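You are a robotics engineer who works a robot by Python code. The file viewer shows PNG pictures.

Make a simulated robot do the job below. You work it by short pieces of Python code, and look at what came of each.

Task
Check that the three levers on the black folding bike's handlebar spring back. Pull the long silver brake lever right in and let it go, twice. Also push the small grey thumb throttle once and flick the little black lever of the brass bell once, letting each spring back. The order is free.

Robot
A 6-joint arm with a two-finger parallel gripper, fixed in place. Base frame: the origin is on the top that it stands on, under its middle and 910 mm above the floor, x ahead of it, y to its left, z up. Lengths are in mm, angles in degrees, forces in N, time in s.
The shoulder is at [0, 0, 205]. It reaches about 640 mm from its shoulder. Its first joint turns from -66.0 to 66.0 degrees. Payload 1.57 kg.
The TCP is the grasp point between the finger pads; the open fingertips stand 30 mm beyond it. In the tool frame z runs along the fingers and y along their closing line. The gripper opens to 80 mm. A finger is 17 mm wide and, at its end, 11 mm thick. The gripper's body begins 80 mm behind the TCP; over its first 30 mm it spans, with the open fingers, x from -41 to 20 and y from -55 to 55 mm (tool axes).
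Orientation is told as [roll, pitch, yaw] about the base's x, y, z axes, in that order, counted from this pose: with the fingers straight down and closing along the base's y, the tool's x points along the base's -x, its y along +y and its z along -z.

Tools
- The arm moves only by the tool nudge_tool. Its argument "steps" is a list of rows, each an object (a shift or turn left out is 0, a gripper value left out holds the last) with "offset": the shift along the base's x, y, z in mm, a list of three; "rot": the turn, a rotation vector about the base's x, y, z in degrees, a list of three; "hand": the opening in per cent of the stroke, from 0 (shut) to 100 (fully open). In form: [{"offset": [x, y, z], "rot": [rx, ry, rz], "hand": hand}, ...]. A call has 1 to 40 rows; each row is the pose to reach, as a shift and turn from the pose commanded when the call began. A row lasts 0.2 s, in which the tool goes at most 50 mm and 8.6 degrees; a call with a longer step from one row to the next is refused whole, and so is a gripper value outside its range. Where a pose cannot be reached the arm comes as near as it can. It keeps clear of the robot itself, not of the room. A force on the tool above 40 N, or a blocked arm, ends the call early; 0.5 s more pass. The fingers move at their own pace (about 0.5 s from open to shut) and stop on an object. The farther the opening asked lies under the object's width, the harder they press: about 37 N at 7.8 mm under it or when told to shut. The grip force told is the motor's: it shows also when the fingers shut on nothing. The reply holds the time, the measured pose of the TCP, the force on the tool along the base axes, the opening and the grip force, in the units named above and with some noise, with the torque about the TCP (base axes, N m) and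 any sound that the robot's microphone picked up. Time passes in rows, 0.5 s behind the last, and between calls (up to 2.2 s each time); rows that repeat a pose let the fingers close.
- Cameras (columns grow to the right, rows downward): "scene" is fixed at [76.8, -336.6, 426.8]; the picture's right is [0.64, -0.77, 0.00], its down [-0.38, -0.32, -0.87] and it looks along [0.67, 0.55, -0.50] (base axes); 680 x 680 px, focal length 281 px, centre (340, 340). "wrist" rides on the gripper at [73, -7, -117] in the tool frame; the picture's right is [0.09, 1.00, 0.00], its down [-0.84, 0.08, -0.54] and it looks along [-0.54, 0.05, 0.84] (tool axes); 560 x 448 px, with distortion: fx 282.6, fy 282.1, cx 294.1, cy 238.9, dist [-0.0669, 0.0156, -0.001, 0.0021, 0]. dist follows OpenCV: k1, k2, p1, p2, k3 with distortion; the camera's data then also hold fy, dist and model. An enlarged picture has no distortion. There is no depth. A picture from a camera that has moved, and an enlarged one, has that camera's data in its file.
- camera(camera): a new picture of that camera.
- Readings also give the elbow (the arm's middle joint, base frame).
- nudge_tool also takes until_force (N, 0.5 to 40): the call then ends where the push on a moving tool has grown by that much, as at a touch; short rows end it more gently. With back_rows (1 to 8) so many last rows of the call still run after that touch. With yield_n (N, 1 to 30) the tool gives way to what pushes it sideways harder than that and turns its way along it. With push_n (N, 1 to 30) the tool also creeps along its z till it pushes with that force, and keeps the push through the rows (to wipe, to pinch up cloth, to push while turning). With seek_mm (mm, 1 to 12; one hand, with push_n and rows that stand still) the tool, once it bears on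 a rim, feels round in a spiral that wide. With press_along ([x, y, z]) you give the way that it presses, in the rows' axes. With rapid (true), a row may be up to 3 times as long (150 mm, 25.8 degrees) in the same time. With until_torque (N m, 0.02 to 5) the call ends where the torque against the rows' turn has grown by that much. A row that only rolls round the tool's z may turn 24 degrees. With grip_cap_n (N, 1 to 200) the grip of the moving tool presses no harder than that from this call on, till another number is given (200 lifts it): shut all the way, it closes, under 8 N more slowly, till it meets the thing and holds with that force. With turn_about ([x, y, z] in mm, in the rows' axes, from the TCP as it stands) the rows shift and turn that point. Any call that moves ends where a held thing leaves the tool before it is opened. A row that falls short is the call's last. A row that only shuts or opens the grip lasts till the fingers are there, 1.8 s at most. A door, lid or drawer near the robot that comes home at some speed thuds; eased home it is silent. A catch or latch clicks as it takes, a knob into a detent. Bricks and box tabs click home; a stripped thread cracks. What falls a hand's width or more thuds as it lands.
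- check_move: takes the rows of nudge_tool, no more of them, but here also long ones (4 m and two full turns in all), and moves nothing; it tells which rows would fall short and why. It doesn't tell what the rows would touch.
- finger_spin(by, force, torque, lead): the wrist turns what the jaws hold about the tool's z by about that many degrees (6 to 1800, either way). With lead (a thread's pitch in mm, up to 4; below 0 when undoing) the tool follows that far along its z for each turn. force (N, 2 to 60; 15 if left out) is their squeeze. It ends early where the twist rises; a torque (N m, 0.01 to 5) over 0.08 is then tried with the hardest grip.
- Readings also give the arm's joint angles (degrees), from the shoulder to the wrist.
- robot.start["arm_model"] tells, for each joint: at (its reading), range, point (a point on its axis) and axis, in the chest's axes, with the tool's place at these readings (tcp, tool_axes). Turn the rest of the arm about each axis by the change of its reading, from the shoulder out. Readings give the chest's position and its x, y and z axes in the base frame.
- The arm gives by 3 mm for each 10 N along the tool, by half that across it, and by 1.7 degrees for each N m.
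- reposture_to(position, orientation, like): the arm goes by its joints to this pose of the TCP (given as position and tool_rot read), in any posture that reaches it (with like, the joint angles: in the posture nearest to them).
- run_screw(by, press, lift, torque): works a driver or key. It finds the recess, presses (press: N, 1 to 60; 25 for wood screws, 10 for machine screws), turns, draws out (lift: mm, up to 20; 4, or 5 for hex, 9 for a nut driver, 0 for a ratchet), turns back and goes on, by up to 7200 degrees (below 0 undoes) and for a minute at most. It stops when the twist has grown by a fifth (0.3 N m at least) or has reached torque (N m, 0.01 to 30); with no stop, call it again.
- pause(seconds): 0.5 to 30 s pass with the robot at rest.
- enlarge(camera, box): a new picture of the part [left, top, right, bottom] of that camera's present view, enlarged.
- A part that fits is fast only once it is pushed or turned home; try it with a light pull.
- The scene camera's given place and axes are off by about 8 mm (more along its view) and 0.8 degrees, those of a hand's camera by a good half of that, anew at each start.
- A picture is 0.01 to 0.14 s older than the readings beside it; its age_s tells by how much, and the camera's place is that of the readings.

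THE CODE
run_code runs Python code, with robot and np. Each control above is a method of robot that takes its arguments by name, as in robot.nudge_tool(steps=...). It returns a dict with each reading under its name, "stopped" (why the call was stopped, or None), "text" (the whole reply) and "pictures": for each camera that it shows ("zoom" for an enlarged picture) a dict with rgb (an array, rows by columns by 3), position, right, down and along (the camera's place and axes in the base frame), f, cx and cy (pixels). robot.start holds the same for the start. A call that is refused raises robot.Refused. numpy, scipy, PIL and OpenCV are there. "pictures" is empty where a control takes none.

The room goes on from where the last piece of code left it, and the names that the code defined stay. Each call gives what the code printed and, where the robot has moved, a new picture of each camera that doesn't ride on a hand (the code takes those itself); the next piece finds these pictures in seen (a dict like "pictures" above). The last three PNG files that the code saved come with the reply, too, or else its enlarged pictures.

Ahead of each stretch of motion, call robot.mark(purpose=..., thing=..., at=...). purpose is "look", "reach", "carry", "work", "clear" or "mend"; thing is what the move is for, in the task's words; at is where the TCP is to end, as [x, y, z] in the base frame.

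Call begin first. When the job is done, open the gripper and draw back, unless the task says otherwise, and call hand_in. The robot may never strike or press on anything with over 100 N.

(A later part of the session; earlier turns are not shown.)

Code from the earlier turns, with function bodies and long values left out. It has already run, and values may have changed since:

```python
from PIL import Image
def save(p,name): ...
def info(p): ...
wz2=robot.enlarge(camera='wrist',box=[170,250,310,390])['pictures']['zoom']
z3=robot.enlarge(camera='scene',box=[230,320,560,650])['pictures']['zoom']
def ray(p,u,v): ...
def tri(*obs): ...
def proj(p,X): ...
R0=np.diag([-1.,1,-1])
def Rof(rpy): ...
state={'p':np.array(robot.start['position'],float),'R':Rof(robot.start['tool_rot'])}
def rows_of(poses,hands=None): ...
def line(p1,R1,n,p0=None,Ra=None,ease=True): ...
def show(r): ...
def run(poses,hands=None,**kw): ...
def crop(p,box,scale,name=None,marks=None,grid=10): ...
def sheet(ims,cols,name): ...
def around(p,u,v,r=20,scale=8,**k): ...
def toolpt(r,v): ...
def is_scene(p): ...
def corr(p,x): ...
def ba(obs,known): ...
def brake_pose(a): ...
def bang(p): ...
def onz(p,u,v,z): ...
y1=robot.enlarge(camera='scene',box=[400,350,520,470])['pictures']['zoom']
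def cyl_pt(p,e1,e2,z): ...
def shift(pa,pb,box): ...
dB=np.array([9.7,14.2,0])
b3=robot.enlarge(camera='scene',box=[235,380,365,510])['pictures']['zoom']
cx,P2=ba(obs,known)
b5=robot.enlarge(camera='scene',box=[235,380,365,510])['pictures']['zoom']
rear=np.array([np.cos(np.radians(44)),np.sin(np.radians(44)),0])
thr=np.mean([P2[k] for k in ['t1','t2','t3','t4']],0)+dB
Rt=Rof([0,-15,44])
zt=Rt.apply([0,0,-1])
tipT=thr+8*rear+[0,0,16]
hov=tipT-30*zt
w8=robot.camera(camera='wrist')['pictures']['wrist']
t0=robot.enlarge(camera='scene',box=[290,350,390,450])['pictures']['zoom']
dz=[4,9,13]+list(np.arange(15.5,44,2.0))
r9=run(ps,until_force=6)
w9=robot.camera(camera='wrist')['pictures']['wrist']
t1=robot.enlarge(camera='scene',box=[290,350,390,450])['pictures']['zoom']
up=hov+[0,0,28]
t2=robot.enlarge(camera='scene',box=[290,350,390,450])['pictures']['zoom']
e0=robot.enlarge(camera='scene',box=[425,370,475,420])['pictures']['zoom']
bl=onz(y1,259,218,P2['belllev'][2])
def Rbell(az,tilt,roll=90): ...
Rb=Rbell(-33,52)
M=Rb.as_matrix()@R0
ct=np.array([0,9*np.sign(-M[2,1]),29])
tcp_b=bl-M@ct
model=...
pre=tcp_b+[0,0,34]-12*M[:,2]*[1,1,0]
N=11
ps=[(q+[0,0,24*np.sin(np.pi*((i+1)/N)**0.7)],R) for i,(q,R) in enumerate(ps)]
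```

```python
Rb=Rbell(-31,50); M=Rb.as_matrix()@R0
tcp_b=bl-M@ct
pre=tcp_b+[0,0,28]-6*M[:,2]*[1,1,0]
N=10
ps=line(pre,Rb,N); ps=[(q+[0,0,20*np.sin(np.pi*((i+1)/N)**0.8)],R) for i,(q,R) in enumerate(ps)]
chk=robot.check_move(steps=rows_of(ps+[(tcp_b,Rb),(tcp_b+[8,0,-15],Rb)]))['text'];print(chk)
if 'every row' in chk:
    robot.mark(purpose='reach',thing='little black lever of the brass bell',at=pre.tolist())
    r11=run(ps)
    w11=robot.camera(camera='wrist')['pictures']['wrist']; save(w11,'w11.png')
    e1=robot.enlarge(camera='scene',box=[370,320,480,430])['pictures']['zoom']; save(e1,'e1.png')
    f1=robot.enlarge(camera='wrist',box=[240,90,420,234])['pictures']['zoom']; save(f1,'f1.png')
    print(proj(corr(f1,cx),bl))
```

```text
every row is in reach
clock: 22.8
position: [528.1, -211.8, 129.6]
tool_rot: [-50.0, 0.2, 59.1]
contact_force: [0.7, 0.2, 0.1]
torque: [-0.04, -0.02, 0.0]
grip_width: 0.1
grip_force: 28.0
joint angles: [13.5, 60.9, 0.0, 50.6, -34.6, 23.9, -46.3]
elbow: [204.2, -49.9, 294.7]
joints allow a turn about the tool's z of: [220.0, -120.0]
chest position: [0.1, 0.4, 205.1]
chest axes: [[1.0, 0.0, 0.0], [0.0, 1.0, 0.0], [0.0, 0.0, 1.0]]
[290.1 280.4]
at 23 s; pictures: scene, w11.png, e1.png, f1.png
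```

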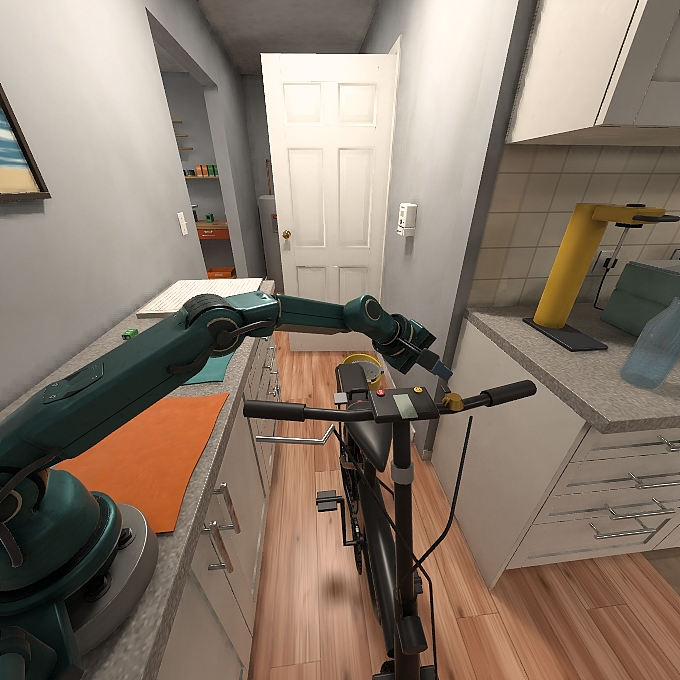

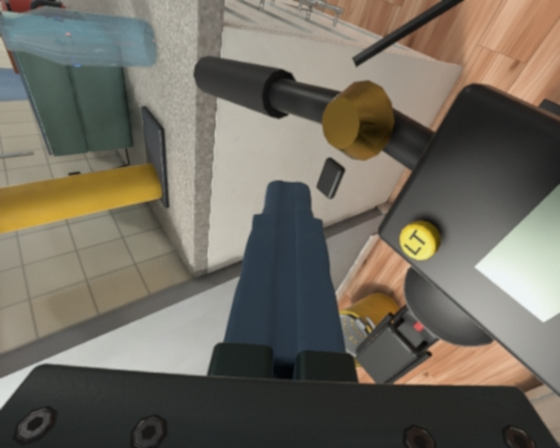

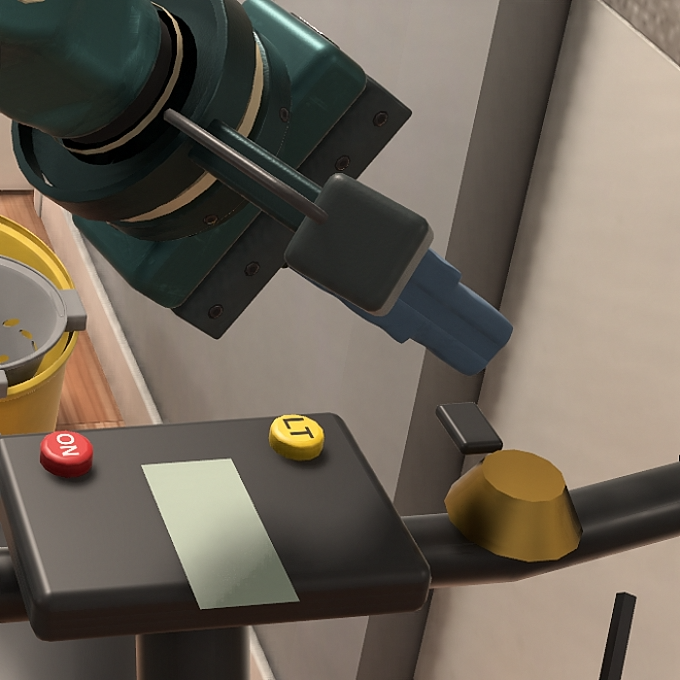

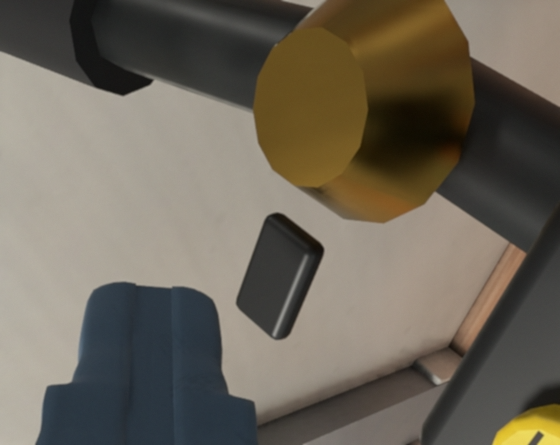

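```python
def ang(p,a,b):
    o,d1=ray(corr(p,cx),*a);o,d2=ray(corr(p,cx),*b);d=d1+d2;return np.linalg.norm(d1-d2),o,d/np.linalg.norm(d)
bt=onz(e0,403,366,P2['belltop'][2])
a,o,d=ang(e0,(311,345),(496,386));D=a*np.linalg.norm(bt-o);print(bt,D)
a,o,d=ang(f1,(307,27),(317,187));print('bell top by size',o+d*D/a)
print('bell top tri',tri((corr(e0,cx),403,366),(corr(f1,cx),310,107)))
print('lever tri',tri((corr(e0,cx),287,253),(corr(f1,cx),272,276)))
print('lt tri',tri((corr(e1,cx),297,431),(corr(w11,cx),417,242)),P2['lt']+dB)
wz2s=corr(wz2,cx); wz2s['position']=wz2s['position']+[10,15.5,0]
print('3 view lever',tri((corr(e0,cx),287,253),(corr(f1,cx),272,276),(wz2s,272,262)))
print('3 view bell',tri((corr(e0,cx),403,366),(corr(f1,cx),310,107),(wz2s,230,244)))
print('3 view lt',tri((corr(e1,cx),297,431),(corr(w11,cx),417,242),(wz2s,328,224)))
for z in (72,75,78,81): print(z,onz(f1,272,276,z),onz(e0,287,253,z))
ms=[toolpt(r11,(a,b,30)) for a in (-8.5,8.5) for b in (-11,0,11)]
crop(e1,(400,280,600,480),4,'c1.png',marks=[proj(corr(e1,cx),m) for m in ms],grid=20)
crop(f1,(40,180,360,400),3,'c2.png',marks=[proj(corr(f1,cx),m) for m in ms]+[(272,276)],grid=20)
print(toolpt(r11,ct))
```

```text
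[ 527.6 -247.5   81.3] 23.940725126819576
bell top by size [ 524.4 -249.3   86.9]
bell top tri (array([ 524.5, -249.2,   85.2]), [1.5, 1.5])
lever tri (array([ 550.3, -224.9,   76.2]), [1.5, 1.5])
lt tri (array([ 497.9, -187.3,   85.9]), [0.2, 0.2]) [ 489.3 -191.    93. ]
3 view lever (array([ 550.9, -224.9,   75. ]), [1.3, 1.9, 1.1])
3 view bell (array([ 526.6, -248.7,   82.5]), [0.9, 2.3, 1.5])
3 view lt (array([ 494.8, -189. ,   89.3]), [1.0, 1.0, 1.0])
72 [ 556.1 -225.9   72. ] [ 553.9 -222.9   72. ]
75 [ 553.1 -225.8   75. ] [ 549.9 -223.9   75. ]
78 [ 550.2 -225.8   78. ] [ 545.9 -224.8   78. ]
81 [ 547.3 -225.7   81. ] [ 541.8 -225.8   81. ]
[ 542.2 -220.3  104.1]
at 23 s; pictures: c1.png, c2.png
```

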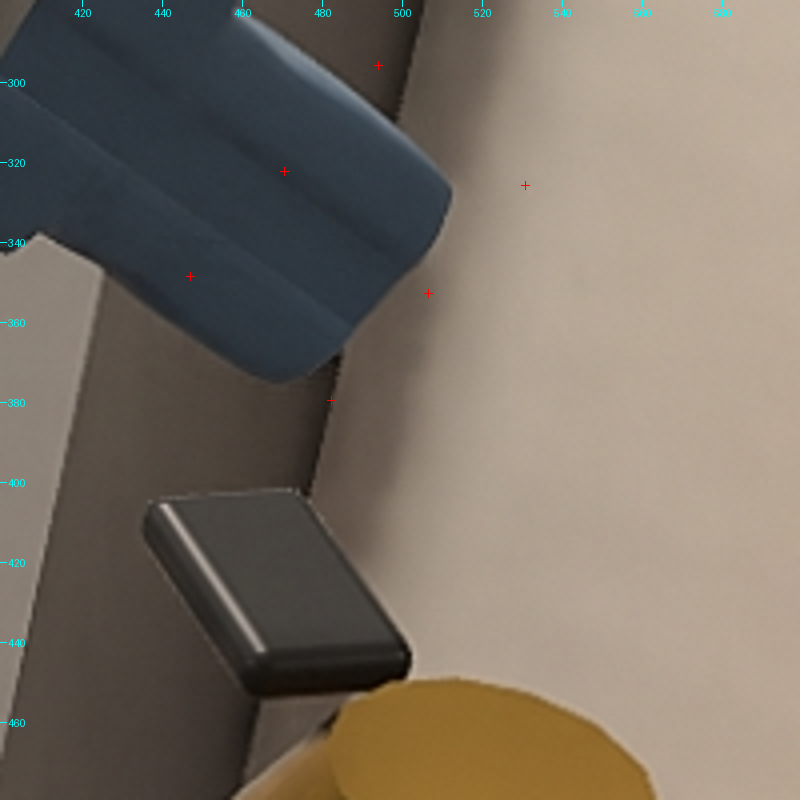

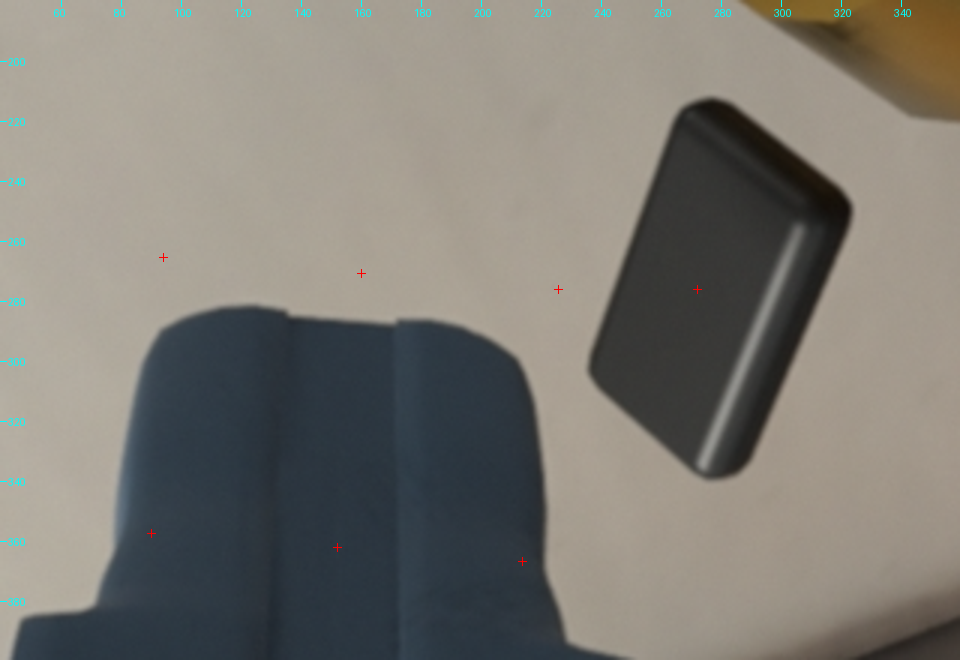

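```python
bl2=np.array([550.8,-225.6,78.5])
on_=state['p']+(bl2-toolpt(r11,ct))
p0=state['p'].copy()
ps=[(p0+(on_-p0)*[.3,.3,0]-[0,0,3.5],Rb),(p0+(on_-p0)*[.6,.6,0]-[0,0,7.4],Rb),(p0+(on_-p0)*[.85,.85,0]-[0,0,11.6],Rb),(p0+(on_-p0)*[1,1,0]-[0,0,16.2],Rb)]
ps+=[(on_+[0,0,h],Rb) for h in [5,1.5,-1,-3.5,-6,-8.5,-11,-13.5,-16]]
ps+=[(on_+[0,0,h],Rb) for h in [-4,12,20]]
print(robot.check_move(steps=rows_of(ps))['text'],on_)
robot.mark(purpose='work',thing='little black lever of the brass bell',at=(on_+[0,0,26]).tolist())
r12=run(ps,until_force=6,back_rows=3)
e2=robot.enlarge(camera='scene',box=[370,320,480,430])['pictures']['zoom']; save(e2,'e2.png')
f2=robot.enlarge(camera='wrist',box=[240,90,420,234])['pictures']['zoom']; save(f2,'f2.png')
print('bike',shift(e1,e2,(260,405,335,470)),'lever',shift(e1,e2,(432,398,506,456)))
```

```text
every row is in reach [ 536.7 -218.5  105.7]
clock: 26.5
position: [534.1, -216.4, 137.8]
tool_rot: [-49.9, 0.1, 58.9]
contact_force: [-0.5, -0.1, 0.6]
torque: [-0.01, 0.03, 0.0]
grip_width: 0.1
grip_force: 28.3
joint angles: [13.6, 67.0, 0.0, 34.0, -24.9, 32.9, -57.4]
elbow: [212.2, -48.9, 272.1]
joints allow a turn about the tool's z of: [230.0, -110.0]
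a touch in row 11; it went on from row 14
chest position: [0.1, 0.4, 205.1]
chest axes: [[1.0, 0.0, 0.0], [0.0, 1.0, 0.0], [0.0, 0.0, 1.0]]
heard: click
bike (0, 0, 1.0) lever (0, 0, 1.0)
at 27 s; pictures: scene, e2.png, f2.png
```

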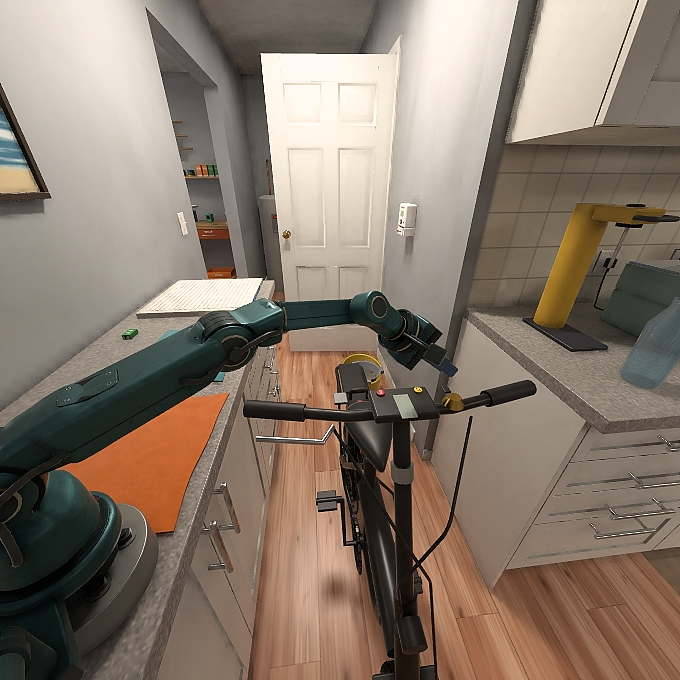

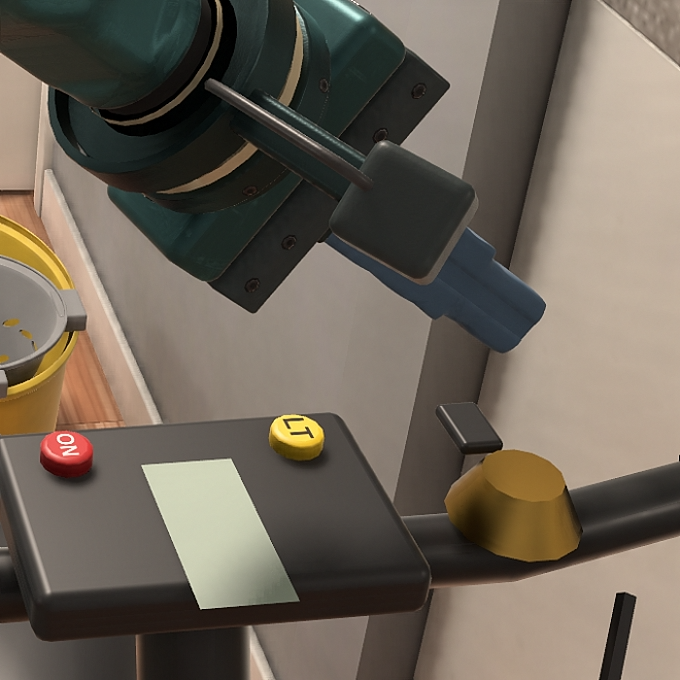

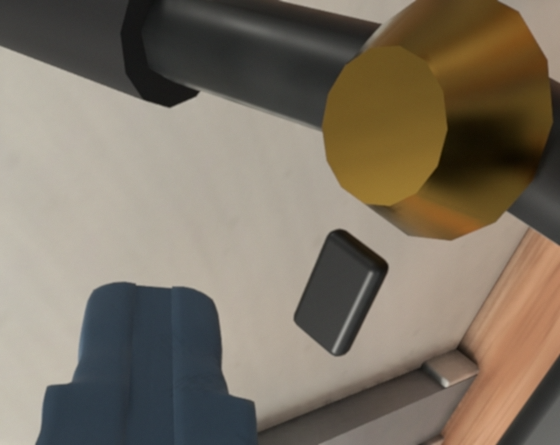

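```python
state['p']=np.array(r12['position'],float);state['R']=Rb
end=[410,-160,250]; Re=Rbell(-31,35)
ps=line(end,Re,8)
chk=robot.check_move(steps=rows_of(ps))['text'];print(chk)
if 'every row' in chk:
    robot.mark(purpose='clear',thing='little black lever of the brass bell',at=end)
    r13=run(ps,hands=[None,None,15,50,85,100,100,100])
    g1=robot.enlarge(camera='scene',box=[230,320,560,650])['pictures']['zoom']
    Image.fromarray(np.hstack([z3['rgb'],g1['rgb']])).save('g1.png')
    b6=robot.enlarge(camera='scene',box=[235,380,365,510])['pictures']['zoom']
    e3=robot.enlarge(camera='scene',box=[425,370,475,420])['pictures']['zoom']
    print('thr',shift(b3,b6,(512,64,592,132)),'brake',shift(b3,b6,(250,290,500,350)),'bell',shift(e0,e3,(205,200,360,322)))
```

```text
every row is in reach
clock: 28.7
position: [411.6, -161.4, 248.0]
tool_rot: [-35.1, 0.0, 59.1]
contact_force: [0.9, 0.3, 0.7]
torque: [0.01, -0.02, -0.03]
grip_width: 79.8
grip_force: 0.0
joint angles: [10.6, 27.4, 0.0, 64.3, -14.2, 55.8, -65.1]
elbow: [120.7, -23.0, 395.0]
joints allow a turn about the tool's z of: [230.0, -100.0]
chest position: [0.1, 0.4, 205.1]
chest axes: [[1.0, 0.0, 0.0], [0.0, 1.0, 0.0], [0.0, 0.0, 1.0]]
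thr (0, 0, 1.0) brake (0, 0, 0.98) bell (0, 0, 1.0)
at 29 s; pictures: scene, g1.png
```

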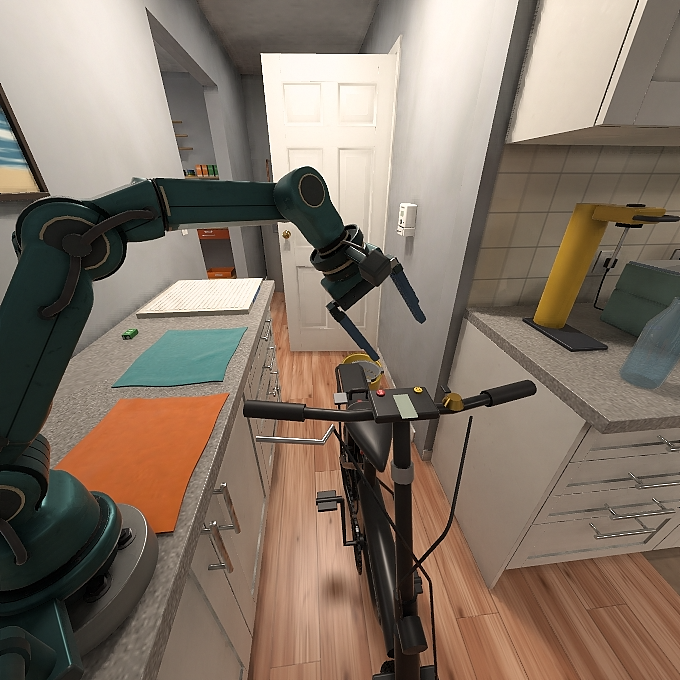

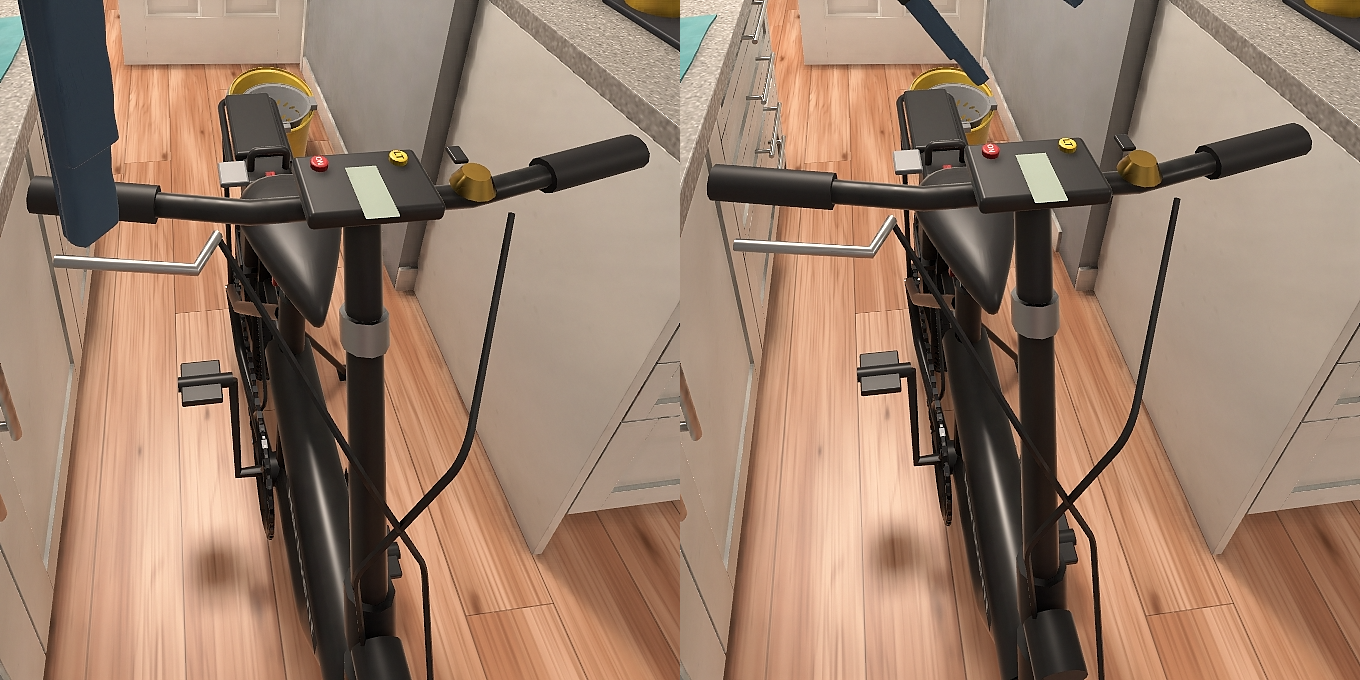

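Request:
hand_in()

```text
Handed in.
```

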